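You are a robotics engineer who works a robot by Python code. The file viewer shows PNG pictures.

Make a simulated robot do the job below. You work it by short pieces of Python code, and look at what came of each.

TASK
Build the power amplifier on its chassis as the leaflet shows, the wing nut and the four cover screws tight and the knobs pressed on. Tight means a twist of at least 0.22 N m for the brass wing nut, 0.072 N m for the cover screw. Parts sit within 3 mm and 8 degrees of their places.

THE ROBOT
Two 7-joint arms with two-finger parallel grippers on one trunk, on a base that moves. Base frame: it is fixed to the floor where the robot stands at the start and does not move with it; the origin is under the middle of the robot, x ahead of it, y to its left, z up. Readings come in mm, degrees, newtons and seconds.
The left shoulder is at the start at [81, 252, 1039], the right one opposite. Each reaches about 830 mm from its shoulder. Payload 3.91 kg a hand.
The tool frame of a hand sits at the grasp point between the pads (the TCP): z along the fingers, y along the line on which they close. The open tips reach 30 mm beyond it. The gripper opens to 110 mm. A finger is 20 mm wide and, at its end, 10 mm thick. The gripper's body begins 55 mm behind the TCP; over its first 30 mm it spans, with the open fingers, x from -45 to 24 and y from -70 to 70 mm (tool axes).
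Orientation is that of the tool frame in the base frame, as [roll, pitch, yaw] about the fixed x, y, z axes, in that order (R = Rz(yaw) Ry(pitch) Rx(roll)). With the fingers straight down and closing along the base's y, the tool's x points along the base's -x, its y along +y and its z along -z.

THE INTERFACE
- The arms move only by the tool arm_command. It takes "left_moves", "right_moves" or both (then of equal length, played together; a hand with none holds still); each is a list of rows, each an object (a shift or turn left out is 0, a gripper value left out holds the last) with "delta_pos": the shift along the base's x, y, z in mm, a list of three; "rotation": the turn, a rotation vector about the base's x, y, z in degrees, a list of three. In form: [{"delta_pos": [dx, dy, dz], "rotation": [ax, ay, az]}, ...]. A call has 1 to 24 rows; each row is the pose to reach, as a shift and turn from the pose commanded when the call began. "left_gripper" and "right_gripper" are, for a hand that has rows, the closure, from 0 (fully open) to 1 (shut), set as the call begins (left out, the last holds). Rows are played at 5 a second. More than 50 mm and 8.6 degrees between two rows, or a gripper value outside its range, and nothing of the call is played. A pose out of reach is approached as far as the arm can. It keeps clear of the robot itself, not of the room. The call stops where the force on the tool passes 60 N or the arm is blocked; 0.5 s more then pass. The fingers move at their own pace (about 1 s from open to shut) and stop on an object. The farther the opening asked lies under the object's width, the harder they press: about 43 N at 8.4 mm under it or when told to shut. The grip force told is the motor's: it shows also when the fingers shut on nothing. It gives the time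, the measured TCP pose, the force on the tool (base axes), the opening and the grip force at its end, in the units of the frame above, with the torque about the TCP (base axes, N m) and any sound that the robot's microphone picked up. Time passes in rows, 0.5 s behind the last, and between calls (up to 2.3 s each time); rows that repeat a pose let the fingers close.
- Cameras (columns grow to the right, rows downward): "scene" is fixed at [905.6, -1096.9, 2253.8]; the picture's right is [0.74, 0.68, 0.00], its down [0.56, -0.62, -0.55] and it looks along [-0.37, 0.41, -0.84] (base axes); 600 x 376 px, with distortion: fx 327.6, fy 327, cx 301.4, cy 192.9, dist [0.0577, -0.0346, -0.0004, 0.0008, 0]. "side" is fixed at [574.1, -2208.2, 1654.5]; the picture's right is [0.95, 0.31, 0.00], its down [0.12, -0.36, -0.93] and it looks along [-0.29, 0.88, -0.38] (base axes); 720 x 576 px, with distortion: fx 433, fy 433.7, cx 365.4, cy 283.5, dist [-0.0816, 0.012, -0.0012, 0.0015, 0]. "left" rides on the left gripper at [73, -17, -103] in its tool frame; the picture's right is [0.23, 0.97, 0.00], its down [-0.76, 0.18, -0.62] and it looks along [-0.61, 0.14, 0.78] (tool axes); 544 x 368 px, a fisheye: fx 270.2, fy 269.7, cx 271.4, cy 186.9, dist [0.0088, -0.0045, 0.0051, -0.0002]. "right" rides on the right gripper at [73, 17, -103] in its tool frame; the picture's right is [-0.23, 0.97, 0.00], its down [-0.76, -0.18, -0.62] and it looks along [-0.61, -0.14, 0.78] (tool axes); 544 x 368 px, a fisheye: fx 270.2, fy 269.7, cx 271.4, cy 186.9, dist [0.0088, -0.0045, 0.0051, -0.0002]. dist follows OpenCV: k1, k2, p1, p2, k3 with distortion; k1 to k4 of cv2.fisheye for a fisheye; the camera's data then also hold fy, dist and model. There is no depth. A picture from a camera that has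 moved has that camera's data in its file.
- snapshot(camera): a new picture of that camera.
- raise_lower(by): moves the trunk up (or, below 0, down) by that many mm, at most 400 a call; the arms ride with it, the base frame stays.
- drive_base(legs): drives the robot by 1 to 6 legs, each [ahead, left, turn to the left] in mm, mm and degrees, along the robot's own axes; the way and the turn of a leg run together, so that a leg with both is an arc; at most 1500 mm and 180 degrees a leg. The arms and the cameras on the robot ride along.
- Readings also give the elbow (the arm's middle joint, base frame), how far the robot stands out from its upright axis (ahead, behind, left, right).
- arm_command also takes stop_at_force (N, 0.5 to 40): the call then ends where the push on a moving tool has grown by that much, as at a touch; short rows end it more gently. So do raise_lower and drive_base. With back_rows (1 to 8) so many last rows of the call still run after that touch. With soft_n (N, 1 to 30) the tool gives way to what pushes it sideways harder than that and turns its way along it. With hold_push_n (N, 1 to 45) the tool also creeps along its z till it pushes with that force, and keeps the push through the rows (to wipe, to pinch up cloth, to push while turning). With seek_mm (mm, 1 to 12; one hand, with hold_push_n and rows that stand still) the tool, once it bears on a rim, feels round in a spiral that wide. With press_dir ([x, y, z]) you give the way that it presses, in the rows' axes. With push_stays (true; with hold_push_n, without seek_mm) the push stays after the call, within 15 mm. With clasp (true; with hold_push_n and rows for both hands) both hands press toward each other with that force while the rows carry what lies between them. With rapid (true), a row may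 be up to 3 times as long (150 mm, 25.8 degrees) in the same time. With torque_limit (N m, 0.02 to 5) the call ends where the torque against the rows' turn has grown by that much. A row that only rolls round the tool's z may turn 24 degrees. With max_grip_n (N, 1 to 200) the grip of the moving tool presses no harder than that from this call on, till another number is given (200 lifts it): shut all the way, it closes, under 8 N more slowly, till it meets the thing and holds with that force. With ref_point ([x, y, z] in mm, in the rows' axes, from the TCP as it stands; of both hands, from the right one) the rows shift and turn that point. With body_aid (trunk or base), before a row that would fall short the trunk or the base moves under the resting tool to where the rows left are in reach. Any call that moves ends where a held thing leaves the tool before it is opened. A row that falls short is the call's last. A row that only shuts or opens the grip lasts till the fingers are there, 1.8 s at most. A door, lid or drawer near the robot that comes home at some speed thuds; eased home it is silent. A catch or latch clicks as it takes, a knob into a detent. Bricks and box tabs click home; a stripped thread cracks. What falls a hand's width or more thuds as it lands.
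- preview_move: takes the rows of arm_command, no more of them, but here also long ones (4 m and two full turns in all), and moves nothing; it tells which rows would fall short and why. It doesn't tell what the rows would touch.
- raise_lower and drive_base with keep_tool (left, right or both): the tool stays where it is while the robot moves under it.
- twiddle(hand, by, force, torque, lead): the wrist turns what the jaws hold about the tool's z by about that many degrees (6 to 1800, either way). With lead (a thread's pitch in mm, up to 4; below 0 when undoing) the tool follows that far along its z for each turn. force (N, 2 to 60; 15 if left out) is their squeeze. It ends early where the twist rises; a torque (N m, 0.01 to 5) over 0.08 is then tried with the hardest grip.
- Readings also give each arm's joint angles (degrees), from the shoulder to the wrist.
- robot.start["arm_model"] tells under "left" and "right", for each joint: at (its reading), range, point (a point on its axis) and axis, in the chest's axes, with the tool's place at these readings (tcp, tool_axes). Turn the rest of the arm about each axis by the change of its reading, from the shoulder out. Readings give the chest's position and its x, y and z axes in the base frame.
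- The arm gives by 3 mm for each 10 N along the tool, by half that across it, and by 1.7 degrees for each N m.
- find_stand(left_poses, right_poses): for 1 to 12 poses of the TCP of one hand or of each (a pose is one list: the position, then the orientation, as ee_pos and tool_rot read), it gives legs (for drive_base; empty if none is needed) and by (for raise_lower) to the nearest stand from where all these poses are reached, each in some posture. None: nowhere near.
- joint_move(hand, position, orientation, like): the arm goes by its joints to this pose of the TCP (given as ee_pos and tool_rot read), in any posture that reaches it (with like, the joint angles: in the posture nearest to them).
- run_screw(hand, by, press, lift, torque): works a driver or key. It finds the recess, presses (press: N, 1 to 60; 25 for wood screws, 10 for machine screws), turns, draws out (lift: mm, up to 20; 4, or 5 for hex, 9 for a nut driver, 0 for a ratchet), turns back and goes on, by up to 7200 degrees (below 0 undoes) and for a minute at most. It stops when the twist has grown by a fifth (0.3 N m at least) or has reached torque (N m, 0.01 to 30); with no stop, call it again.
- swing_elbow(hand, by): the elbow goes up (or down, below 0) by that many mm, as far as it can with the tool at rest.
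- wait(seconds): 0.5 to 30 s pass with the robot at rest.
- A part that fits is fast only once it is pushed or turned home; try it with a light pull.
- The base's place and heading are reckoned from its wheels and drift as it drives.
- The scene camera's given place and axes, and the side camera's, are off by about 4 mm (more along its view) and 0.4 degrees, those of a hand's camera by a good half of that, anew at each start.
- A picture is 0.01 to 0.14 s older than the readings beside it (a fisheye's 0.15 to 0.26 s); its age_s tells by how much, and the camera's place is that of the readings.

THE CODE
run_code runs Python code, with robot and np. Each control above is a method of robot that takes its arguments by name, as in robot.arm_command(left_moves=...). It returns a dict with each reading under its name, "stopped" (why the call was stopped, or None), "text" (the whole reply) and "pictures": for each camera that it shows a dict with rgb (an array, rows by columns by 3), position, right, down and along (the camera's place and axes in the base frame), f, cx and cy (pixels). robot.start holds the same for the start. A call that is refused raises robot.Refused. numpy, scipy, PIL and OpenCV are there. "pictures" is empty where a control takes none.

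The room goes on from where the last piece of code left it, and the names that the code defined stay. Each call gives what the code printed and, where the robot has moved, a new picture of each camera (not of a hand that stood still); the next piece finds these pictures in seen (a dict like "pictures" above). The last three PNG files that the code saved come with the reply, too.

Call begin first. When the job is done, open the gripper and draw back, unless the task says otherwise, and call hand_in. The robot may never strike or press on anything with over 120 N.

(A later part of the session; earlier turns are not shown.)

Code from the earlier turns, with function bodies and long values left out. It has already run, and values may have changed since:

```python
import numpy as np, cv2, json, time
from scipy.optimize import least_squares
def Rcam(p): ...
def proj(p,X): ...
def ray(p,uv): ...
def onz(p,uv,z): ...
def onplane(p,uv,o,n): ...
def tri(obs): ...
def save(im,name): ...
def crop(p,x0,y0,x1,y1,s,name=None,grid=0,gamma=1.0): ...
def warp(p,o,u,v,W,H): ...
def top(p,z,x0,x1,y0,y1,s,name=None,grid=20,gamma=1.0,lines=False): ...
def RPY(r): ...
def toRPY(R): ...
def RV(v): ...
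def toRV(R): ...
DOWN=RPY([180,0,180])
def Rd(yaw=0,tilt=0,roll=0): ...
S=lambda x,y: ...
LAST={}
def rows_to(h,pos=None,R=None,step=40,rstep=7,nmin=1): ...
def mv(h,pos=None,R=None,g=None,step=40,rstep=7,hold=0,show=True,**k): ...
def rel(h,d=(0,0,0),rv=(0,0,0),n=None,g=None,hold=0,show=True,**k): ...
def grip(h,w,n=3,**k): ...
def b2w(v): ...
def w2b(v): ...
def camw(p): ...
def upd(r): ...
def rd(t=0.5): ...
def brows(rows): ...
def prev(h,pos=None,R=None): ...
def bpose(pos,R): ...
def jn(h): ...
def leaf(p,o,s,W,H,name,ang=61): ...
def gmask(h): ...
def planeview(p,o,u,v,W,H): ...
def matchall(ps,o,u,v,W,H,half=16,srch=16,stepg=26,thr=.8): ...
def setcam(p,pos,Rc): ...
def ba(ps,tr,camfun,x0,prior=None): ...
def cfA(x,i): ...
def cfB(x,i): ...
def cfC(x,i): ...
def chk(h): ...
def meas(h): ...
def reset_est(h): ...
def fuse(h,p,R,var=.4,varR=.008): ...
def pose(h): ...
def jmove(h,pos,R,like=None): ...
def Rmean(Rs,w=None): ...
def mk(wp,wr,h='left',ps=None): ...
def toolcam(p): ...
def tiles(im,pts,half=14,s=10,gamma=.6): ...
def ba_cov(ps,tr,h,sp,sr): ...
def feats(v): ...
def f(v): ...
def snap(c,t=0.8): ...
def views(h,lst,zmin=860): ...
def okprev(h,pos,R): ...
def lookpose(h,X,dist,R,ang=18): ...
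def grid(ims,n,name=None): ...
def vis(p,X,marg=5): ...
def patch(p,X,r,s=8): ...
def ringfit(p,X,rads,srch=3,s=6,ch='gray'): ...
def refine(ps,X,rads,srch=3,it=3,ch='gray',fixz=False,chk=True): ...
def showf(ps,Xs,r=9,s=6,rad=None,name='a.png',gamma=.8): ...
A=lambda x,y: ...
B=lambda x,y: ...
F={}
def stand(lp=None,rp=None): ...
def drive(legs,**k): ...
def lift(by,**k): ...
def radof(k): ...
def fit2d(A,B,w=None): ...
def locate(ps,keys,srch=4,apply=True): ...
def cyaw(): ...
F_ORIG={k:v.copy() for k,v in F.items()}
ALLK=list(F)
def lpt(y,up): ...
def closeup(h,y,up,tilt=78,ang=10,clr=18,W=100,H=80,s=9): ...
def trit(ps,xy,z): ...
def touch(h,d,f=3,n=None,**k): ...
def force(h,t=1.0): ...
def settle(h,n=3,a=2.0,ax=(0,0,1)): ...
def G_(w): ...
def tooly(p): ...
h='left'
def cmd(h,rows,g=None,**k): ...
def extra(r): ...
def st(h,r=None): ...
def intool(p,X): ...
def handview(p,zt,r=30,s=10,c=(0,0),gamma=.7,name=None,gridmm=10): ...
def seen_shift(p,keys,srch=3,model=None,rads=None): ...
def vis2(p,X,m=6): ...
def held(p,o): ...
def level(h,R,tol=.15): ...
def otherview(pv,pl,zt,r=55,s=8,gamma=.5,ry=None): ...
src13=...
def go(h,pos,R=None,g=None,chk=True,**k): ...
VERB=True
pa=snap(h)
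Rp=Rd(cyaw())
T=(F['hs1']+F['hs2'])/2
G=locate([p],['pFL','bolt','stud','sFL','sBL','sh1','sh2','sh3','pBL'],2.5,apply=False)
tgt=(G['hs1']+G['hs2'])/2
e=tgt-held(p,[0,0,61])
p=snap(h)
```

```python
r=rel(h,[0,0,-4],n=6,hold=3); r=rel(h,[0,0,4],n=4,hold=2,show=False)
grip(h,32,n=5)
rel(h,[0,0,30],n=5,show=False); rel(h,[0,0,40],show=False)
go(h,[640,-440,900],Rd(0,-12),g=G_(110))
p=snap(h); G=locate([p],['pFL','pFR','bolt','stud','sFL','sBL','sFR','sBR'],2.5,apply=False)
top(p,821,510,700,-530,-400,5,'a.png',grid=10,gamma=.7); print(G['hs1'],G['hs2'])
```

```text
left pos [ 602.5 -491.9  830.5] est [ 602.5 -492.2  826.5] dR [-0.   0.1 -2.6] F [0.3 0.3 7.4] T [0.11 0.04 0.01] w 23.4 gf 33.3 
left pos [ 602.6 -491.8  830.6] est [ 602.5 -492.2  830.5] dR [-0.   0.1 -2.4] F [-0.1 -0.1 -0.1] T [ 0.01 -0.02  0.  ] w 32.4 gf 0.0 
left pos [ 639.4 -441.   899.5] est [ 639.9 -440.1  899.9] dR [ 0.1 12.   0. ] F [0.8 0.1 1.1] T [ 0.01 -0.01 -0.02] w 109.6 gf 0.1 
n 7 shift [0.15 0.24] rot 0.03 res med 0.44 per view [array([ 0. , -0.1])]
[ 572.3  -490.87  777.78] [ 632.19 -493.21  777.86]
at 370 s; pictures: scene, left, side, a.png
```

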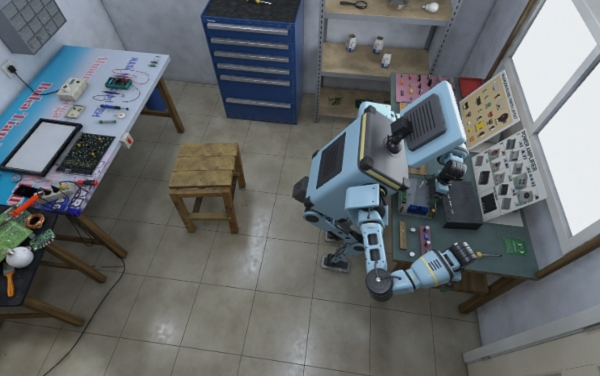

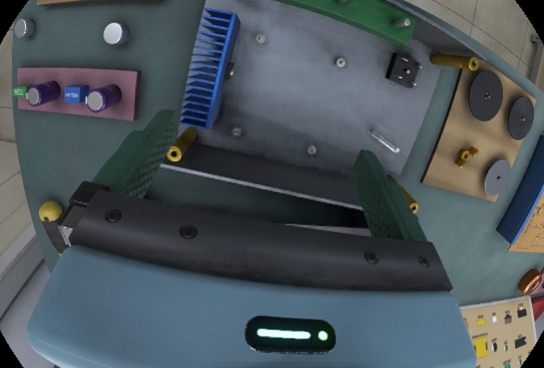

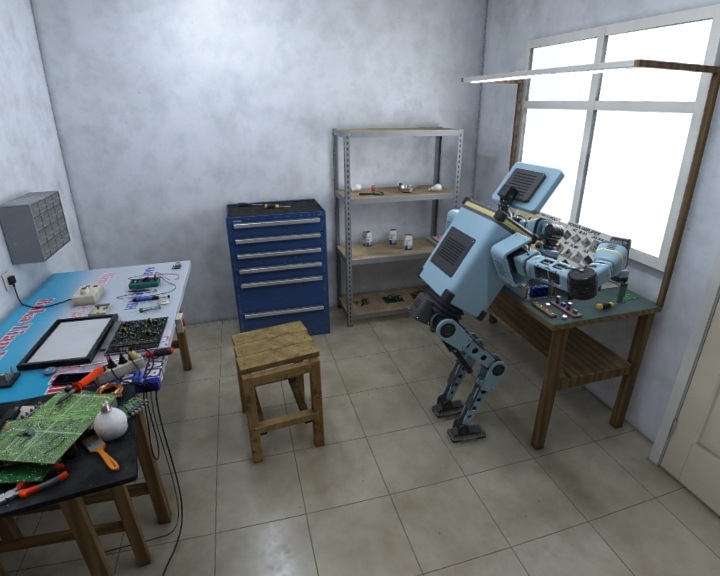

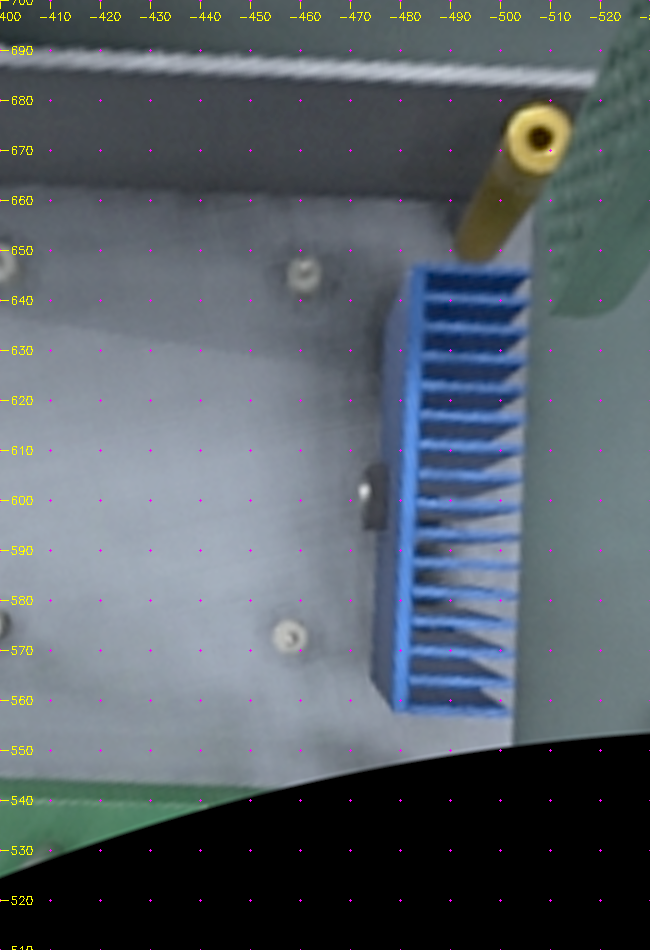

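```python
PARKL=np.array([600,-120,960.]); go('left',PARKL,Rd(0))
h='right'
def fromorig(X):
    ks=['pFL','pFR','pBL','pBR']; R,t,th,_=fit2d([F_ORIG[k] for k in ks],[F[k] for k in ks]); X=np.array(X,float); X[:2]=R@X[:2]+t; return X
PB=fromorig([1061.5,-604.5,761.6]); print(PB)
go(h,[760,-640,950],Rd(0,15))
Rt_=Rd(0,30); tipc=np.array([10,0,30.])  # lowest finger corner when leaning forward
Tq=np.array([PB[0]-28,PB[1],761.6])-Rt_@tipc; print(Tq)
print(okprev(h,Tq,Rt_)); print(okprev(h,Tq+[0,0,60],Rt_)); print(okprev(h,[915,-609,790],Rd(90))); print(okprev(h,[915,-609,790],Rd(-90)))
go(h,Tq+[-40,0,80],Rt_,g=G_(110)); jn(h)
p=snap(h); top(p,761.6,940,1150,-720,-500,4.5,'a.png',gamma=.7)
```

```text
left pos [ 599.2 -119.4  960.3] est [ 599.8 -119.8  960.1] dR [0.1 0.1 0. ] F [-0.3 -0.5  0.3] T [0.01 0.01 0.  ] w 109.6 gf 0.1 
[1061.86 -609.06  761.6 ]
right pos [ 759.8 -641.2  951.8] est [ 759.9 -640.4  950.7] dR [  0.2 -14.7  -0.1] F [-0.2 -0.1 -0.1] T [ 0.03 -0.03 -0.02] w 109.9 gf 0.1 
[1027.52 -609.06  792.58]
(True, 'every row is in reach')
(True, 'every row is in reach')
(False, 'right hand would fall short: row 5, 6, 7, 8 (row 5: joint 7 at its end (1 is at the shoulder); short by 26.0 mm and 11.0 degrees; another posture of the arm reaches the last pose; with body_aid the robot looks for a place from which the rows are in reach)')
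(True, 'every row is in reach')
right pos [ 988.7 -609.5  872.5] est [ 987.5 -609.1  872.6] dR [ -0.4 -30.1   0.3] F [ 0.4  0.4 -0.8] T [ 0.   -0.01 -0.01] w 109.9 gf 0.1 
right joints [125.6, 24.3, -100.8, 66.9, -106.1, 61.1, -131.4] elbow [ 644.09 -787.28 1070.2 ]
at 380 s; pictures: scene, right, left, side, a.png
```

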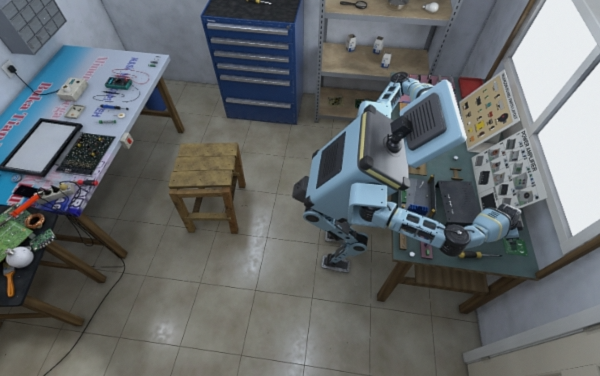

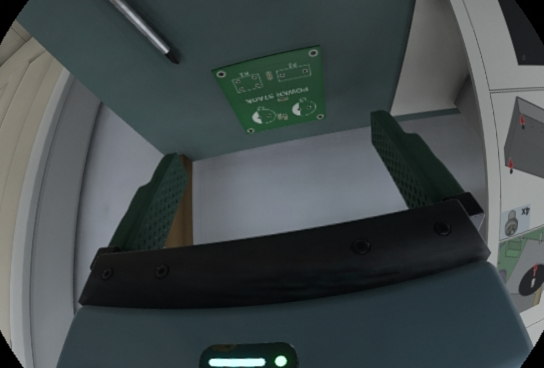

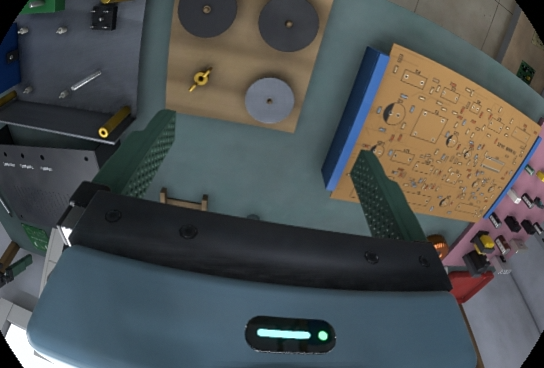

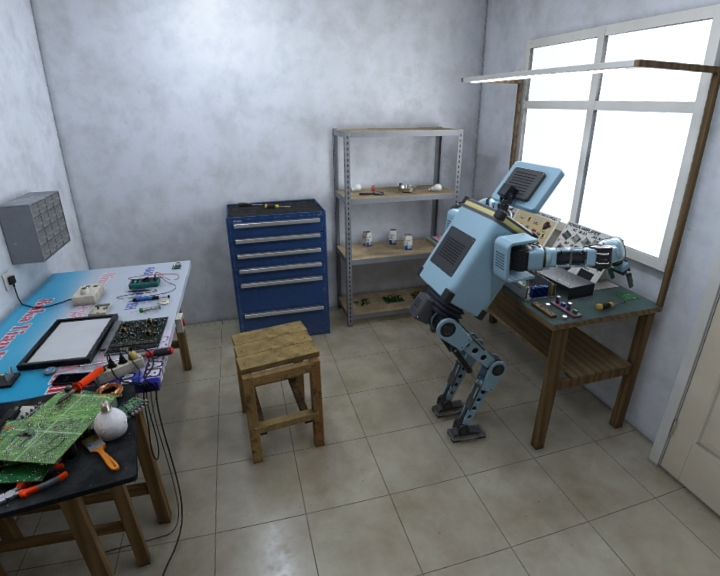

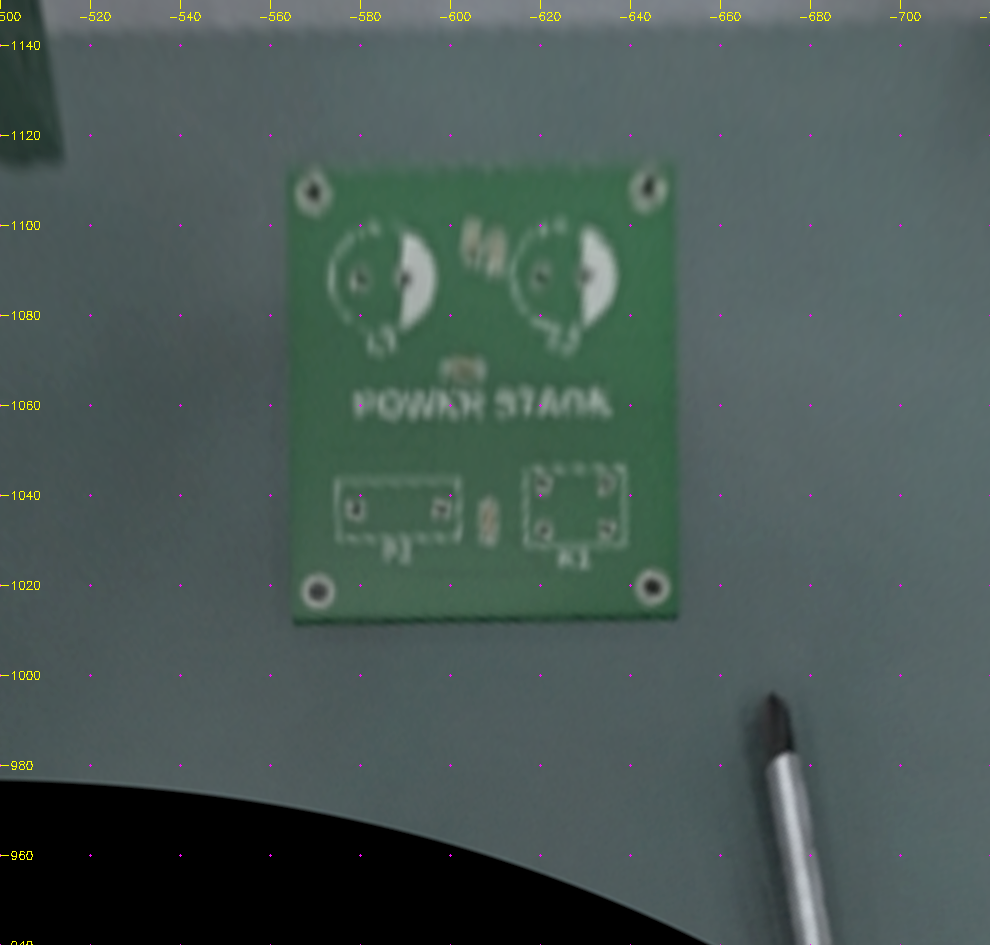

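```python
Tq=np.array([1046,-607.5,761.6])-Rt_@tipc
go(h,Tq+[0,0,8],Rt_,g=G_(40))
r=touch(h,[0,0,-12],2.5,n=16)
r=rel(h,[0,0,-1.5],n=2,hold=3)
r=rel(h,[-60,0,0],n=16,hold=2)
rel(h,[0,0,25],n=3,show=False)
p=snap(h); top(p,761.6,900,1100,-700,-520,4,'a.png',gamma=.7)
```

```text
right pos [1039.4 -607.6  800.5] est [1039.6 -607.5  800.6] dR [ -0.1 -30.2   0.1] F [-0.1 -0.7  0.4] T [-0.03 -0.01 -0.03] w 40.4 gf 0.1 
right pos [1039.7 -606.6  793.6] est [1039.6 -607.5  793.6] dR [ -0.1 -30.2   0.1] F [-0.4 -0.1  0.3] T [0.03 0.01 0.01] w 40.5 gf 0.2 TOUCH in row 14
right pos [1039.7 -606.6  793.5] est [1039.6 -607.5  792.1] dR [ -0.1 -30.2   0.1] F [ 0.2 -0.4  2.2] T [ 0.01 -0.03  0.  ] w 40.5 gf 0.0 
right pos [ 978.7 -606.9  793.2] est [ 979.6 -607.5  792.1] dR [ -0.1 -30.2   0.1] F [1.7 0.  3.3] T [ 0.01 -0.06 -0.05] w 40.1 gf 0.8
at 392 s; pictures: scene, right, side, a.png
```

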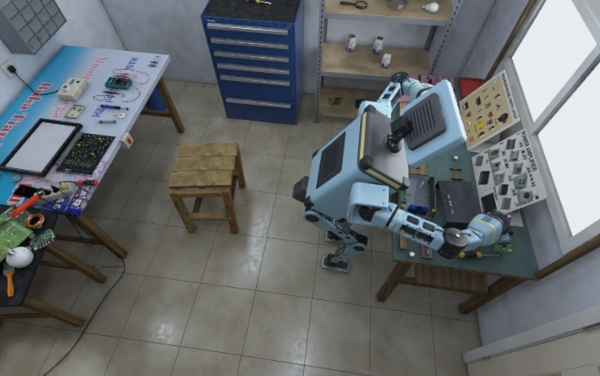

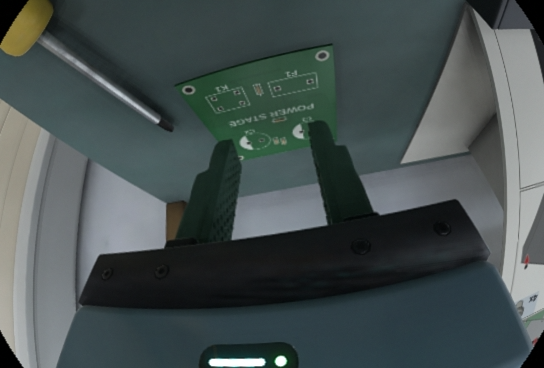

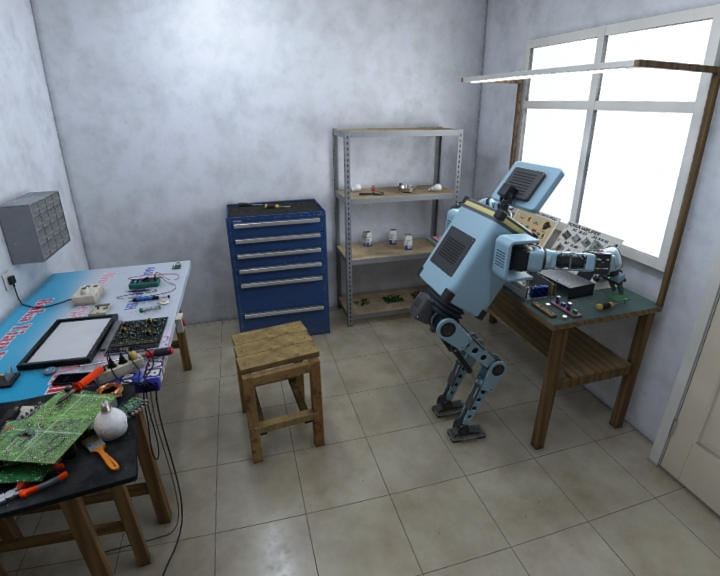

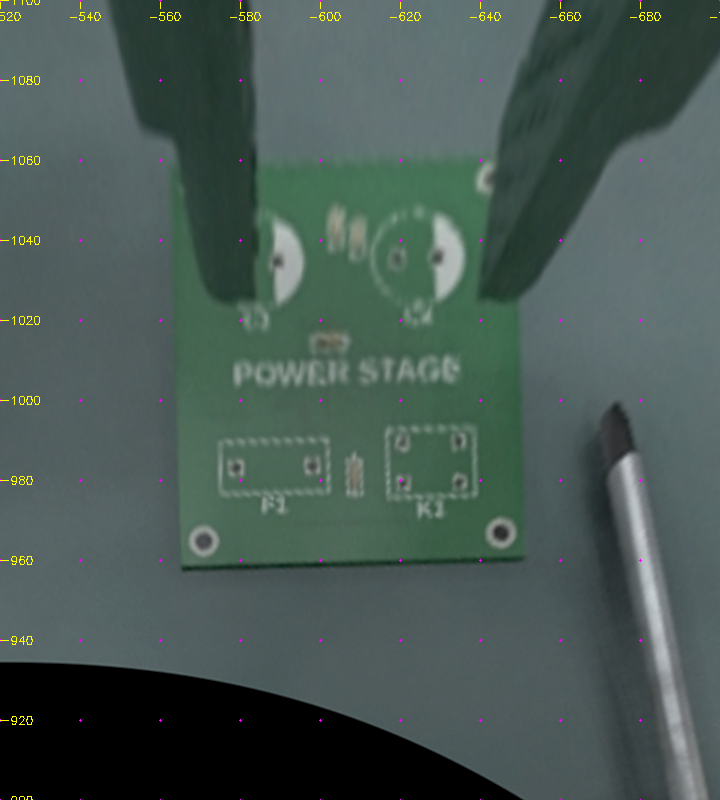

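```python
Rt_=Rd(0,14); Tq=np.array([985,-607,761.6])-Rt_@tipc
print(okprev(h,[915,-607,790],Rd(-90)))
go(h,Tq+[0,0,8],Rt_)
r=touch(h,[0,0,-12],2.5,n=16)
r=rel(h,[0,0,-2.5],n=2,hold=3)
r=rel(h,[-96,-1,0],n=22,hold=2)
rel(h,[0,0,60],n=4,show=False)
PV=views(h,[((915,-607,761),195,0,-4,0)],zmin=815)
grip(h,110,n=5,show=False)
PV=views(h,[((905,-607,761),205,0,-4,0),((915,-607,761),215,-45,-8,0),((915,-607,761),205,-90,-10,0),((915,-607,761),215,-90,10,0)],zmin=828)
print(len(PV)); top(PV[0],761.6,850,980,-670,-545,7,'a.png',gamma=.7,grid=10)
```

```text
(True, 'every row is in reach')
right pos [ 986.6 -606.5  800.1] est [ 987.3 -606.9  801. ] dR [  0.2 -13.9   0. ] F [-0.4  0.4 -0.2] T [-0.03  0.03 -0.04] w 40.1 gf 0.0 
right pos [ 986.2 -607.5  793.1] est [ 987.3 -606.9  793.1] dR [  0.2 -13.9   0. ] F [-1.1  1.   0.4] T [ 0.01 -0.03  0.  ] w 40.1 gf 0.0 TOUCH in row 13
right pos [ 986.2 -607.5  793. ] est [ 987.3 -606.9  790.6] dR [  0.1 -13.9   0. ] F [0.  0.5 3.6] T [-0.07  0.04 -0.03] w 40.2 gf 0.0 
right pos [ 890.6 -607.4  792.9] est [ 891.3 -607.9  790.6] dR [  0.  -14.2   0.1] F [2.6 0.3 7. ] T [-0.09  0.01  0.  ] w 40.2 gf 0.0 
skip (915, -607, 761) 0 -4 [ 936.77 -624.    843.16] 813.2339213652431 every row is in reach
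skip (905, -607, 761) 0 -4 [ 924.52 -624.    852.9 ] 822.9776220130955 every row is in reach
skip (915, -607, 761) -90 -10 [ 898.   -636.02  850.36] 820.8162129661615 every row is in reach
2
at 412 s; pictures: scene, right, side, a.png
```

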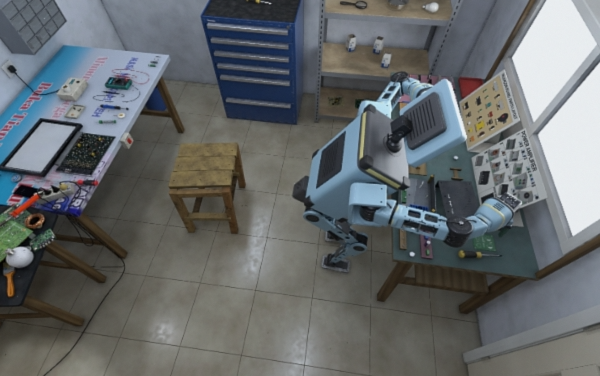

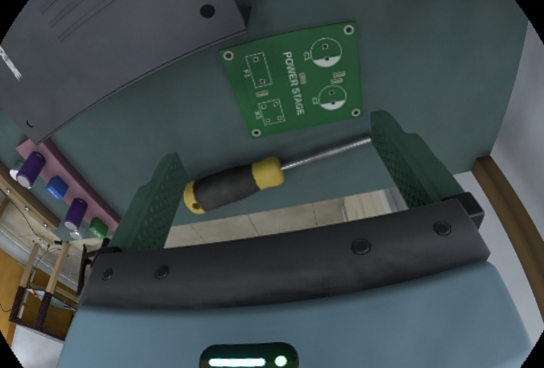

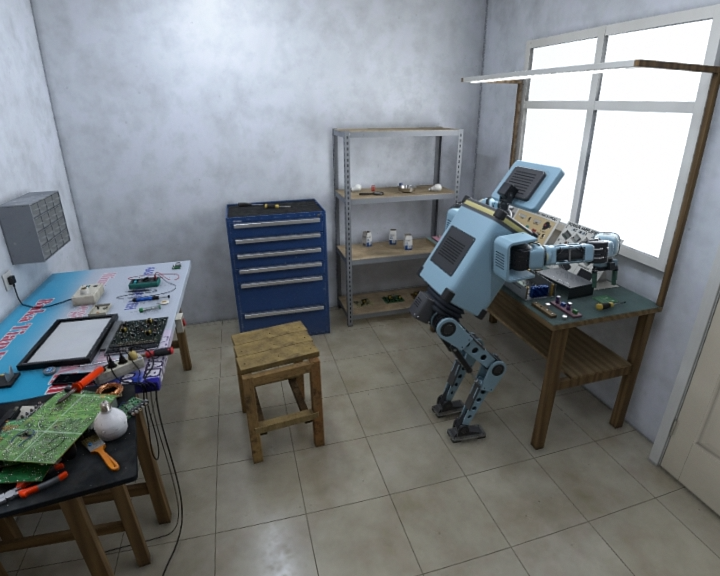

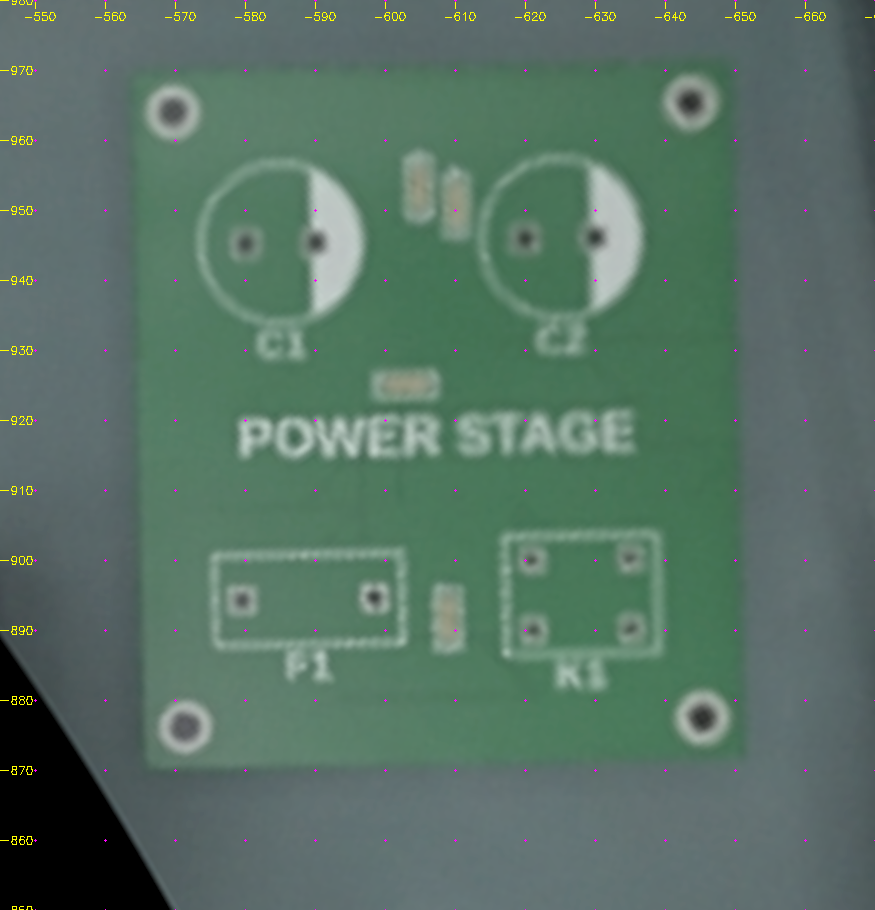

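```python
PH0=dict(FL=(876.2,-571.4),FR=(877.6,-645.3),BL=(964.1,-569.7),BR=(965.4,-643.6),c1a=(945.2,-580),c1b=(945.4,-590),c2a=(946,-620),c2b=(946.1,-630),f1a=(894.3,-579.5),f1b=(894.6,-598.4),k1=(900,-621),k2=(900.2,-635),k3=(890,-621.2),k4=(890.2,-635.2))
PH={}
for k,v in PH0.items():
    X,ob=refine(PV,[v[0],v[1],761.6],[(2.1,-1),(3.8,1)] if k[0] in 'FB' else [(1.1,-1)],1.5,fixz=True); PH[k]=X
c=np.mean([PH[k] for k in('FL','FR','BL','BR')],0)
R2,t2,th,res=fit2d([(-44,37),(-44,-37),(44,37),(44,-37)],[PH[k] for k in('FL','FR','BL','BR')]); print(c,th,res)
PL={k:R2.T@(v[:2]-t2) for k,v in PH.items()}; print(PL)
Rg=Rd(th-90)
go(h,[c[0],c[1],830],Rg,g=0); print(level(h,Rg))
go(h,[c[0],c[1],797],None)
p=snap(h); D=seen_shift(p,['FL','FR','BL','BR'],2,PH,{k:[(2.1,-1),(3.8,1)] for k in PH}); print(D,p['tcp'],toRPY(p['Rt']@DOWN.T))
handview(p,p['tcp'][2]-761.6,65,6,name='a.png')
```

```text
[ 920.6  -607.57  761.6 ] 1.0466346523178622 [[ 0.03 -0.02]
 [-0.04 -0.01]
 [ 0.    0.04]
 [ 0.01 -0.01]]
{'FL': array([-43.97,  36.98]), 'FR': array([-44.04, -37.01]), 'BL': array([44.  , 37.04]), 'BR': array([ 44.01, -37.01]), 'c1a': array([25.03, 27.  ]), 'c1b': array([25.05, 16.66]), 'c2a': array([ 24.92, -13.02]), 'c2b': array([ 25.  , -23.24]), 'f1a': array([-26.01,  28.48]), 'f1b': array([-26.  ,   9.52]), 'k1': array([-20.91, -13.07]), 'k2': array([-20.9 , -27.13]), 'k3': array([-30.97, -13.02]), 'k4': array([-31.07, -26.96])}
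right pos [ 919.8 -607.6  830.6] est [ 920.6 -607.6  830. ] dR [ -0.2   0.  -89. ] F [ 0.8  0.7 -0.8] T [-0.    0.05 -0.03] w 110.3 gf 0.0 
[ 0.1  -0.21  0.08]
right pos [ 919.5 -608.3  797.2] est [ 920.6 -607.6  797. ] dR [  0.1  -0.2 -89. ] F [0.8 0.4 0.4] T [-0.01 -0.01  0.03] w 110.3 gf 0.1 
{'FL': array([0.26, 0.31]), 'FR': array([0.37, 0.3 ]), 'BL': array([0.24, 0.46]), 'BR': array([0.38, 0.53])} [ 920.73 -608.05  796.84] [  0.16  -0.14 -88.97]
at 417 s; pictures: scene, right, side, a.png
```

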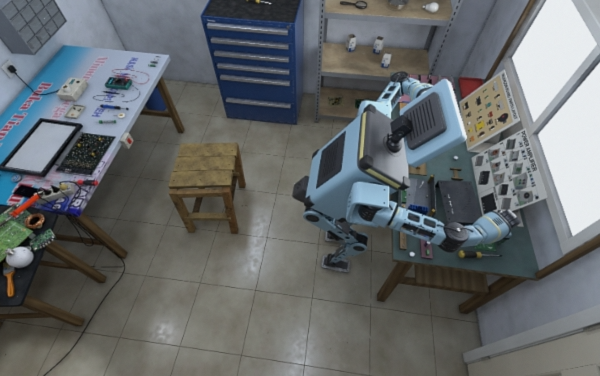

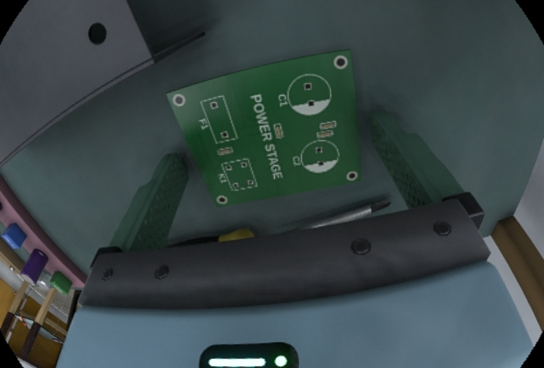

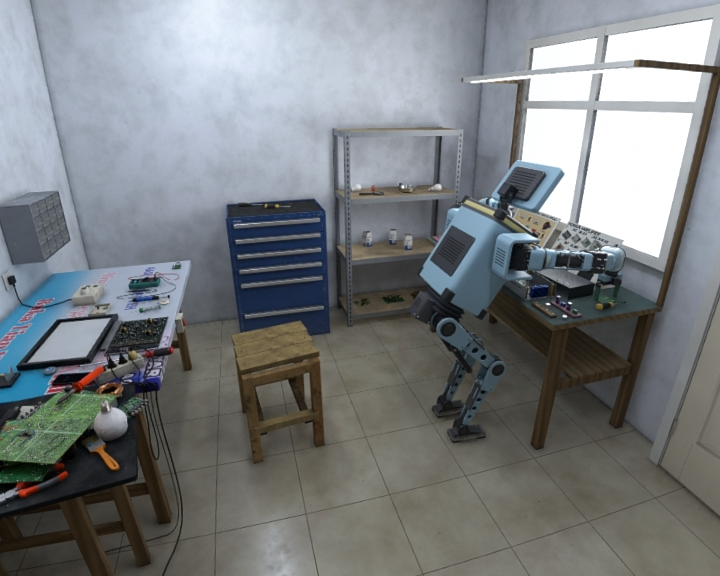

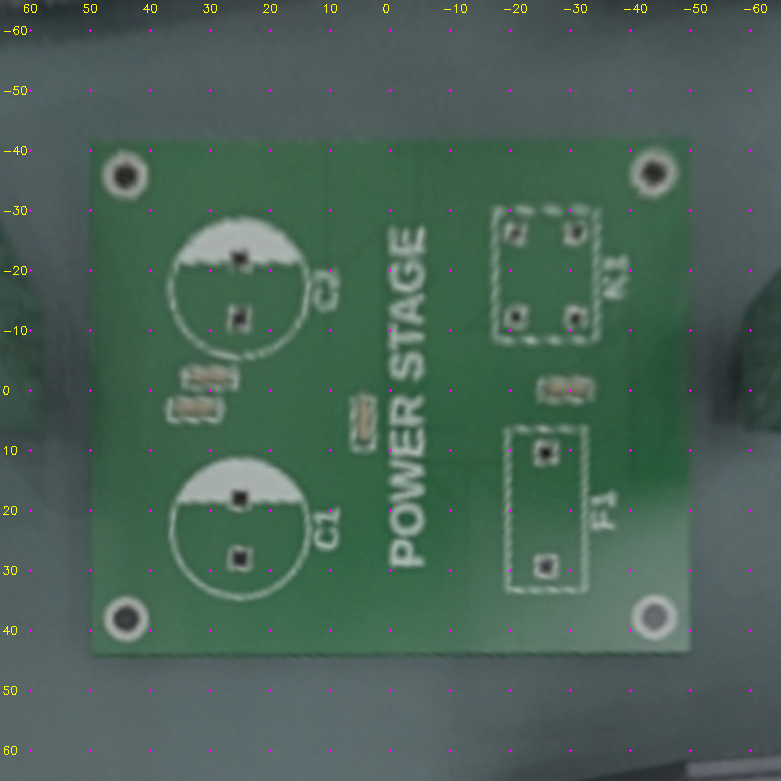

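```python
rel(h,[0.1,0.8,0],show=False)
r=touch(h,[0,0,-10],2.5,n=16)
rel(h,[0,0,-.3],hold=1,show=False)
grip(h,0,n=7,max_grip_n=20); print(force(h))
r=rel(h,[0,0,8],n=5,hold=2); 
p=snap(h)
def pcbpose(p,X0,R0,keys=None):
    """3D pose of the board from its hole rings in one picture"""
    keys=keys or ['FL','FR','BL','BR']
    loc={k:np.r_[v,0] for k,v in PLN.items()}
    x=np.r_[X0,toRV(R0)]
    for it in range(2):
        obs=[]
        for k in keys:
            X=x[:3]+RV(x[3:])@loc[k]
            if not vis2(p,X): continue
            Y=ringfit(p,X,[(2.1,-1),(3.8,1)] if k[0] in 'FB' else [(1.1,-1)],3 if it==0 and k[0] in 'FB' else 1.5)
            if Y is not None: obs.append((k,proj(p,Y)))
        s=least_squares(lambda x:np.concatenate([proj(p,x[:3]+RV(x[3:])@loc[k])-u for k,u in obs]),x,loss='soft_l1',f_scale=.3); x=s.x
    return x[:3],RV(x[3:]),len(obs),np.abs(s.fun).max()
PLN=dict(FL=(-44,37),FR=(-44,-37),BL=(44,37),BR=(44,-37),c1a=(25,27),c1b=(25,17),c2a=(25,-13),c2b=(25,-23),f1a=(-26,28.5),f1b=(-26,9.5),k1=(-21,-13),k2=(-21,-27),k3=(-31,-13),k4=(-31,-27))
KK=['FL','FR','BL','BR','c1a','c2a','f1a','f1b','k1','k2','k3','k4']
X,Rb,n,e=pcbpose(p,held(p,[0,0,28.4]),RV([0,0,th]),KK); print(X,toRPY(Rb),n,e,intool(p,X))
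```

```text
right pos [ 920.  -605.8  790.5] est [ 920.7 -606.9  790.5] dR [  0.2   0.  -89. ] F [-0.6  0.5  1.7] T [0.02 0.06 0.03] w 110.3 gf 0.0 TOUCH in row 15
right pos [ 919.4 -607.7  789. ] est [ 920.4 -606.8  790.1] dR [ -0.    0.1 -89.1] F [-0.1 -0.2  0.3] T [-0.01  0.03  0.  ] w 99.6 gf 16.1 
[-0.12  0.1   0.04]
right pos [ 920.4 -607.8  797.3] est [ 920.4 -607.   798. ] dR [ -0.    0.1 -89.1] F [ 0.1  0.9 -0.6] T [0.02 0.05 0.  ] w 99.6 gf 16.6 
[ 920.93 -607.75  768.92] [ 0.15 -0.02  1.04] 12 0.3797595716734463 [-0.52  0.09 28.43]
at 427 s; pictures: scene, right, side
```

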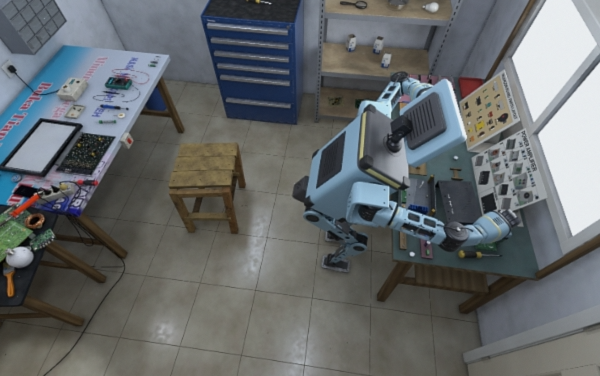

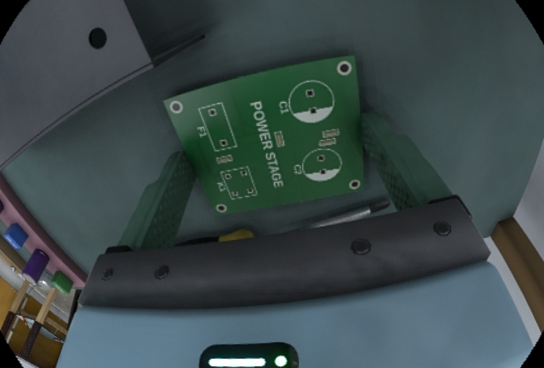

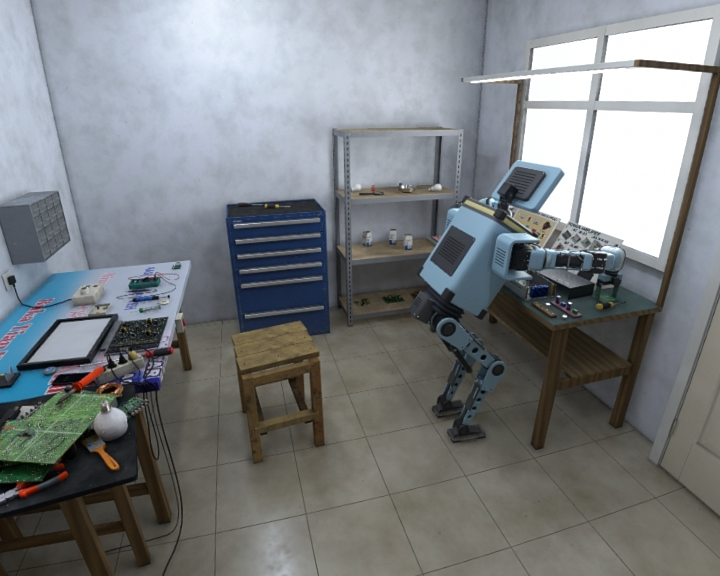

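```python
go(h,[905,-607,900],None,step=15)
SO=['sFL','sFR','sBL','sBR']
cP=np.mean([F[k] for k in SO],0); Rp=Rd(cyaw()-90)
go(h,[cP[0],cP[1],900],Rp,step=18); jn(h); print(okprev(h,[cP[0],cP[1],806],Rp))
p=snap(h); X,Rb,n,e=pcbpose(p,held(p,[-.5,0.1,28.4]),RV([0,0,cyaw()]),KK); print(X,toRPY(Rb),n,e,intool(p,X))
print(seen_shift(p,ALLK))
```

```text
right pos [ 905.5 -605.2  899.5] est [ 905. -607.  900.] dR [ -0.    0.1 -89.1] F [ 0.7  0.9 -1. ] T [-0.01 -0.01 -0.02] w 99.6 gf 17.2 
right pos [ 614.6 -421.1  900.6] est [ 614.5 -422.3  900.2] dR [  0.2   0.1 -92.3] F [-0.2 -0.5 -1.2] T [-0.02  0.02 -0.01] w 99.6 gf 16.7 
right joints [129.0, 13.6, -91.2, 117.8, -84.0, 87.2, 15.9] elbow [ 655.74 -726.92 1103.  ]
(True, 'every row is in reach')
[ 615.03 -422.91  871.59] [ 0.24 -0.14 -2.18] 12 0.4152779731394105 [-0.5   0.09 28.42]
{'pBR': array([-0.2 , -0.25]), 'hs1': array([-1.96,  0.82]), 'hs2': array([-1.32,  0.08]), 'sFL': array([ 0.84, -0.66]), 'sBL': array([ 0.69, -0.26]), 'sBR': array([ 0.4 , -1.79]), 'sh1': array([ 0.18, -1.39]), 'pFR': array([ 0.28, -1.13]), 'sh2': array([ 0.1 , -1.15])}
at 435 s; pictures: scene, right, side
```

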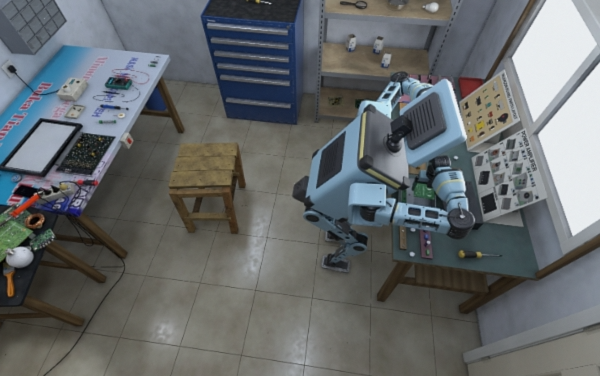

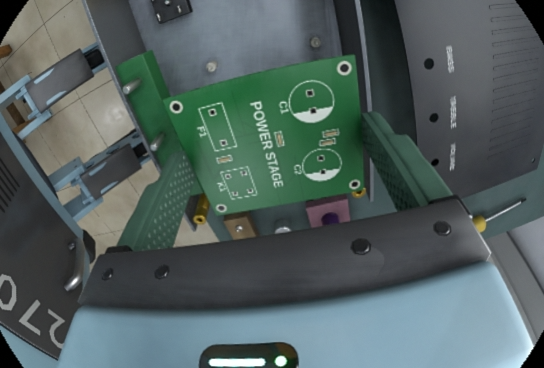

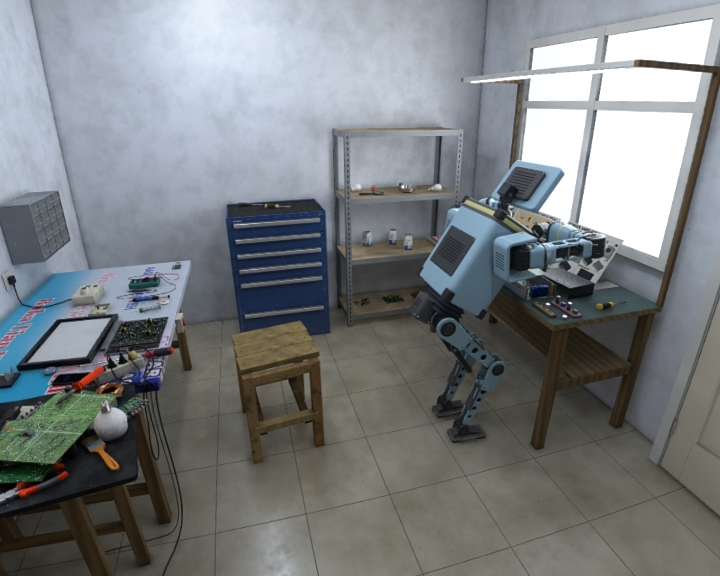

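```python
r=mv(h,[cP[0]+.2,cP[1]-.1,852],None,step=4,stop_at_force=3)
oP=np.array([-.5,.09,28.42])
def pcberr(p):
    X,Rb,n,e=pcbpose(p,held(p,oP),RV([0,0,cyaw()]),KK)
    D=seen_shift(p,['sFL','sBL'],2.5); E={k:(F[k][:2]+D[k]-(X+Rb@np.r_[PLN[k[1:]],0])[:2]) for k in D}
    print('board',X,toRPY(Rb),'intool',intool(p,X),'D',D,'err',E); return E
p=snap(h); E=pcberr(p); print(seen_shift(p,['sh1','sh2','stud','pBL','pFL','bolt']))
showf([p],[F['sFL'],F['sBL']],r=10,s=12,rad=4)
```

```text
right pos [ 613.6 -422.2  853. ] est [ 614.4 -422.8  852.2] dR [  0.2   0.1 -92.3] F [ 0.1  0.  -0.1] T [0.   0.   0.01] w 99.6 gf 16.4 
board [ 614.85 -422.88  823.61] [ 0.24 -0.16 -2.19] intool [-0.5   0.09 28.43] D {'sFL': array([ 1.3 , -0.15]), 'sBL': array([0.07, 0.85])} err {'sFL': array([ 1.06, -0.12]), 'sBL': array([-0.7 ,  0.74])}
{'sh2': array([2.07, 1.04])}
at 439 s; pictures: scene, right, side, a.png
```

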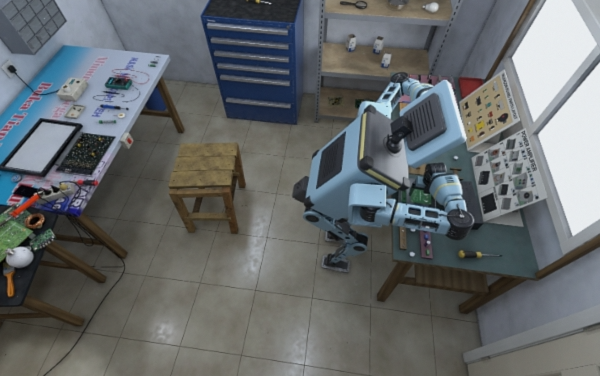

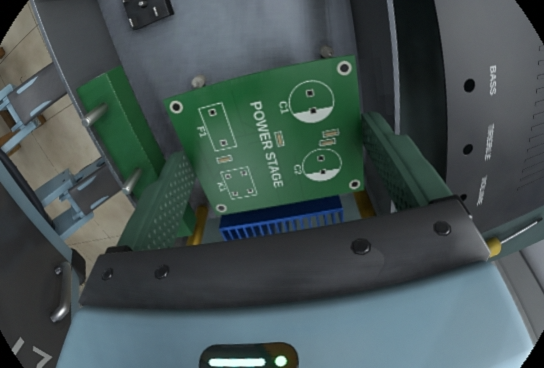

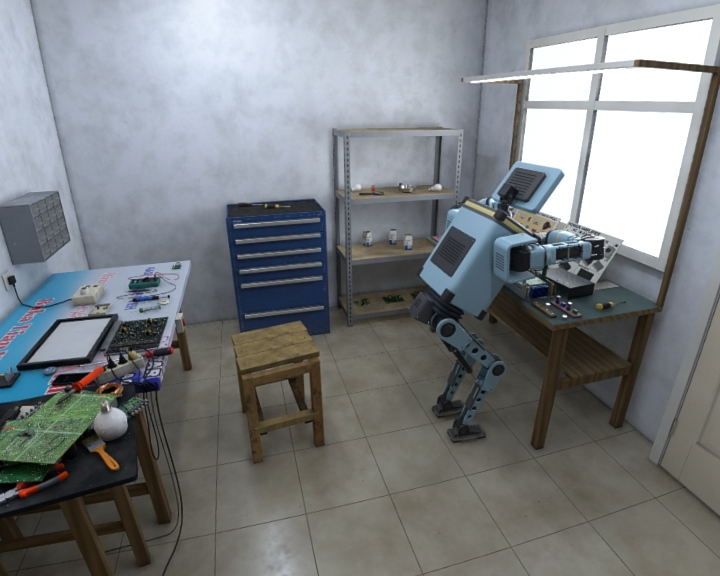

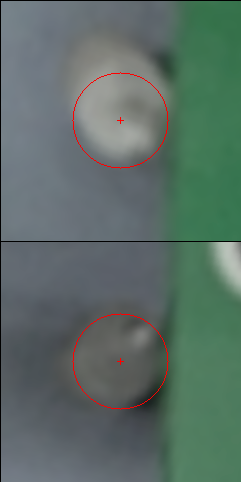

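```python
r=rel(h,[0.1,0,-30],n=15,stop_at_force=2.5)
if not r['stopped']: r=touch(h,[0,0,-16],2.5,n=24)
p=snap(h); X,Rb,n,e=pcbpose(p,held(p,oP),RV([0,0,cyaw()]),KK); print(X,toRPY(Rb),intool(p,X),LAST['right_mean force'])
top(p,X[2],550,680,-480,-365,6,'a.png',grid=10,gamma=.7)
```

```text
right pos [ 615.1 -422.6  821.5] est [ 614.8 -422.6  822. ] dR [  0.1   0.1 -92.3] F [ 0.4  0.7 -0.4] T [-0.01 -0.03  0.  ] w 99.6 gf 16.6 
right pos [ 615.1 -421.4  808.6] est [ 614.8 -422.6  808.6] dR [  0.2   0.1 -92.3] F [ 0.4  0.3 -0.1] T [-0.01  0.03  0.  ] w 99.6 gf 17.0 TOUCH in row 22
[ 615.11 -422.92  780.08] [-0.13  0.05 -2.23] [-0.52  0.08 28.33] [0.01 0.12 0.09]
at 448 s; pictures: scene, right, side, a.png
```

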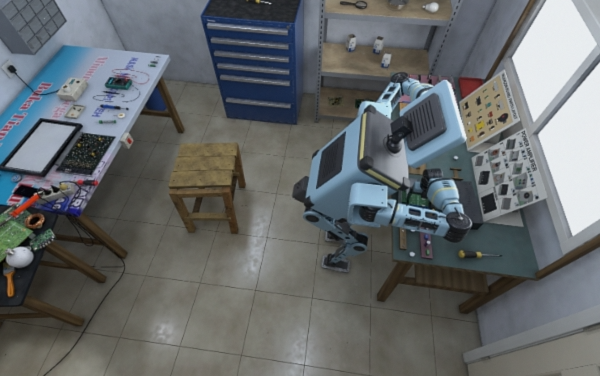

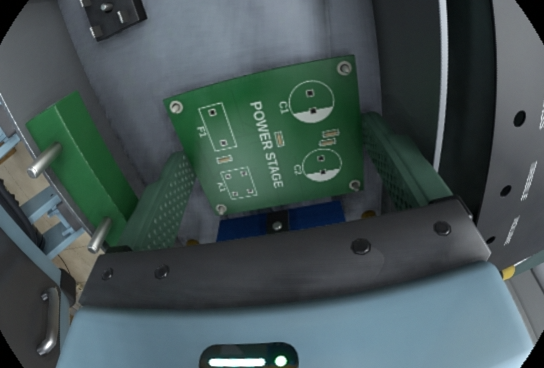

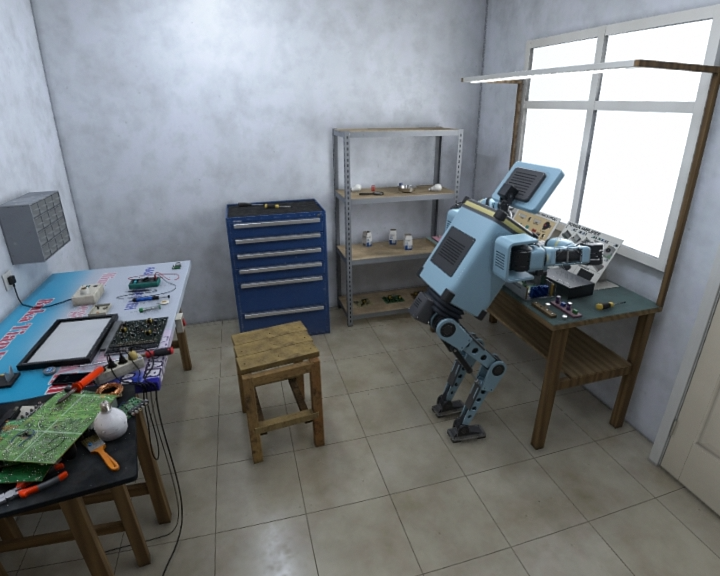

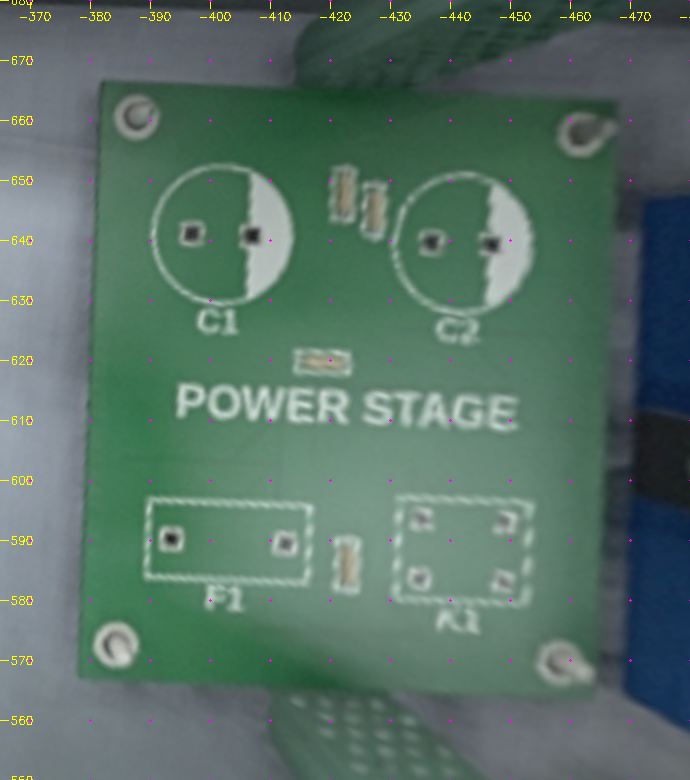

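```python
r=rel(h,[0,0,-2.5],n=4,hold=3); r=rel(h,[0,0,2.5],n=3,hold=2)
grip(h,102.9,n=6); print(force(h))
r=rel(h,[0,0,30],n=15,stop_at_force=3)
r=rel(h,[0,0,45],n=5,stop_at_force=4)
grip(h,110,n=2,show=False)
go(h,[635,-430,890],Rd(-2,-6))
p=snap(h)
KC=['c1a','c2a','f1a','f1b','k1','k2','k3','k4']
X,Rb,n,e=pcbpose(p,[615.1,-422.9,780],RV([0,0,cyaw()]),KC); print(X,toRPY(Rb),n,e)
```

```text
SOUND> heard: snap
right pos [ 615.3 -421.7  808.5] est [ 614.9 -422.6  806. ] dR [  0.1   0.2 -92.1] F [ 0.  -0.8  5.5] T [0.01 0.04 0.02] w 99.6 gf 16.8 
right pos [ 615.3 -421.7  808.5] est [ 614.9 -422.6  808.5] dR [  0.1   0.2 -92.1] F [-0.1 -0.2  0.1] T [0.   0.   0.01] w 99.6 gf 16.9 
right pos [ 615.4 -421.7  808.6] est [ 614.9 -422.6  808.5] dR [  0.1   0.1 -92.3] F [-0.4 -0.1 -0. ] T [-0.01  0.01  0.02] w 102.4 gf 0.0 
[ 0.17 -0.09  0.19]
right pos [ 614.8 -421.5  839.4] est [ 614.9 -422.5  838.6] dR [  0.1   0.2 -92.2] F [-0.1 -0.1  0.4] T [-0.02  0.02 -0.01] w 102.4 gf 0.0 
right pos [ 614.4 -423.1  883.5] est [ 614.8 -422.6  883.6] dR [  0.1   0.2 -92.2] F [0.4 0.4 1.3] T [0.01 0.05 0.03] w 102.4 gf 0.2 
right pos [ 634.2 -429.3  889.9] est [ 635. -430.  890.] dR [ 0.  6. -2.] F [ 0.1 -0.3  0.3] T [ 0.01 -0.01  0.02] w 110.2 gf 0.0 
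[ 616.1  -423.15  780.57] [ 0.45  0.21 -2.03] 8 0.16886866250177945
at 464 s; pictures: scene, right, side
```

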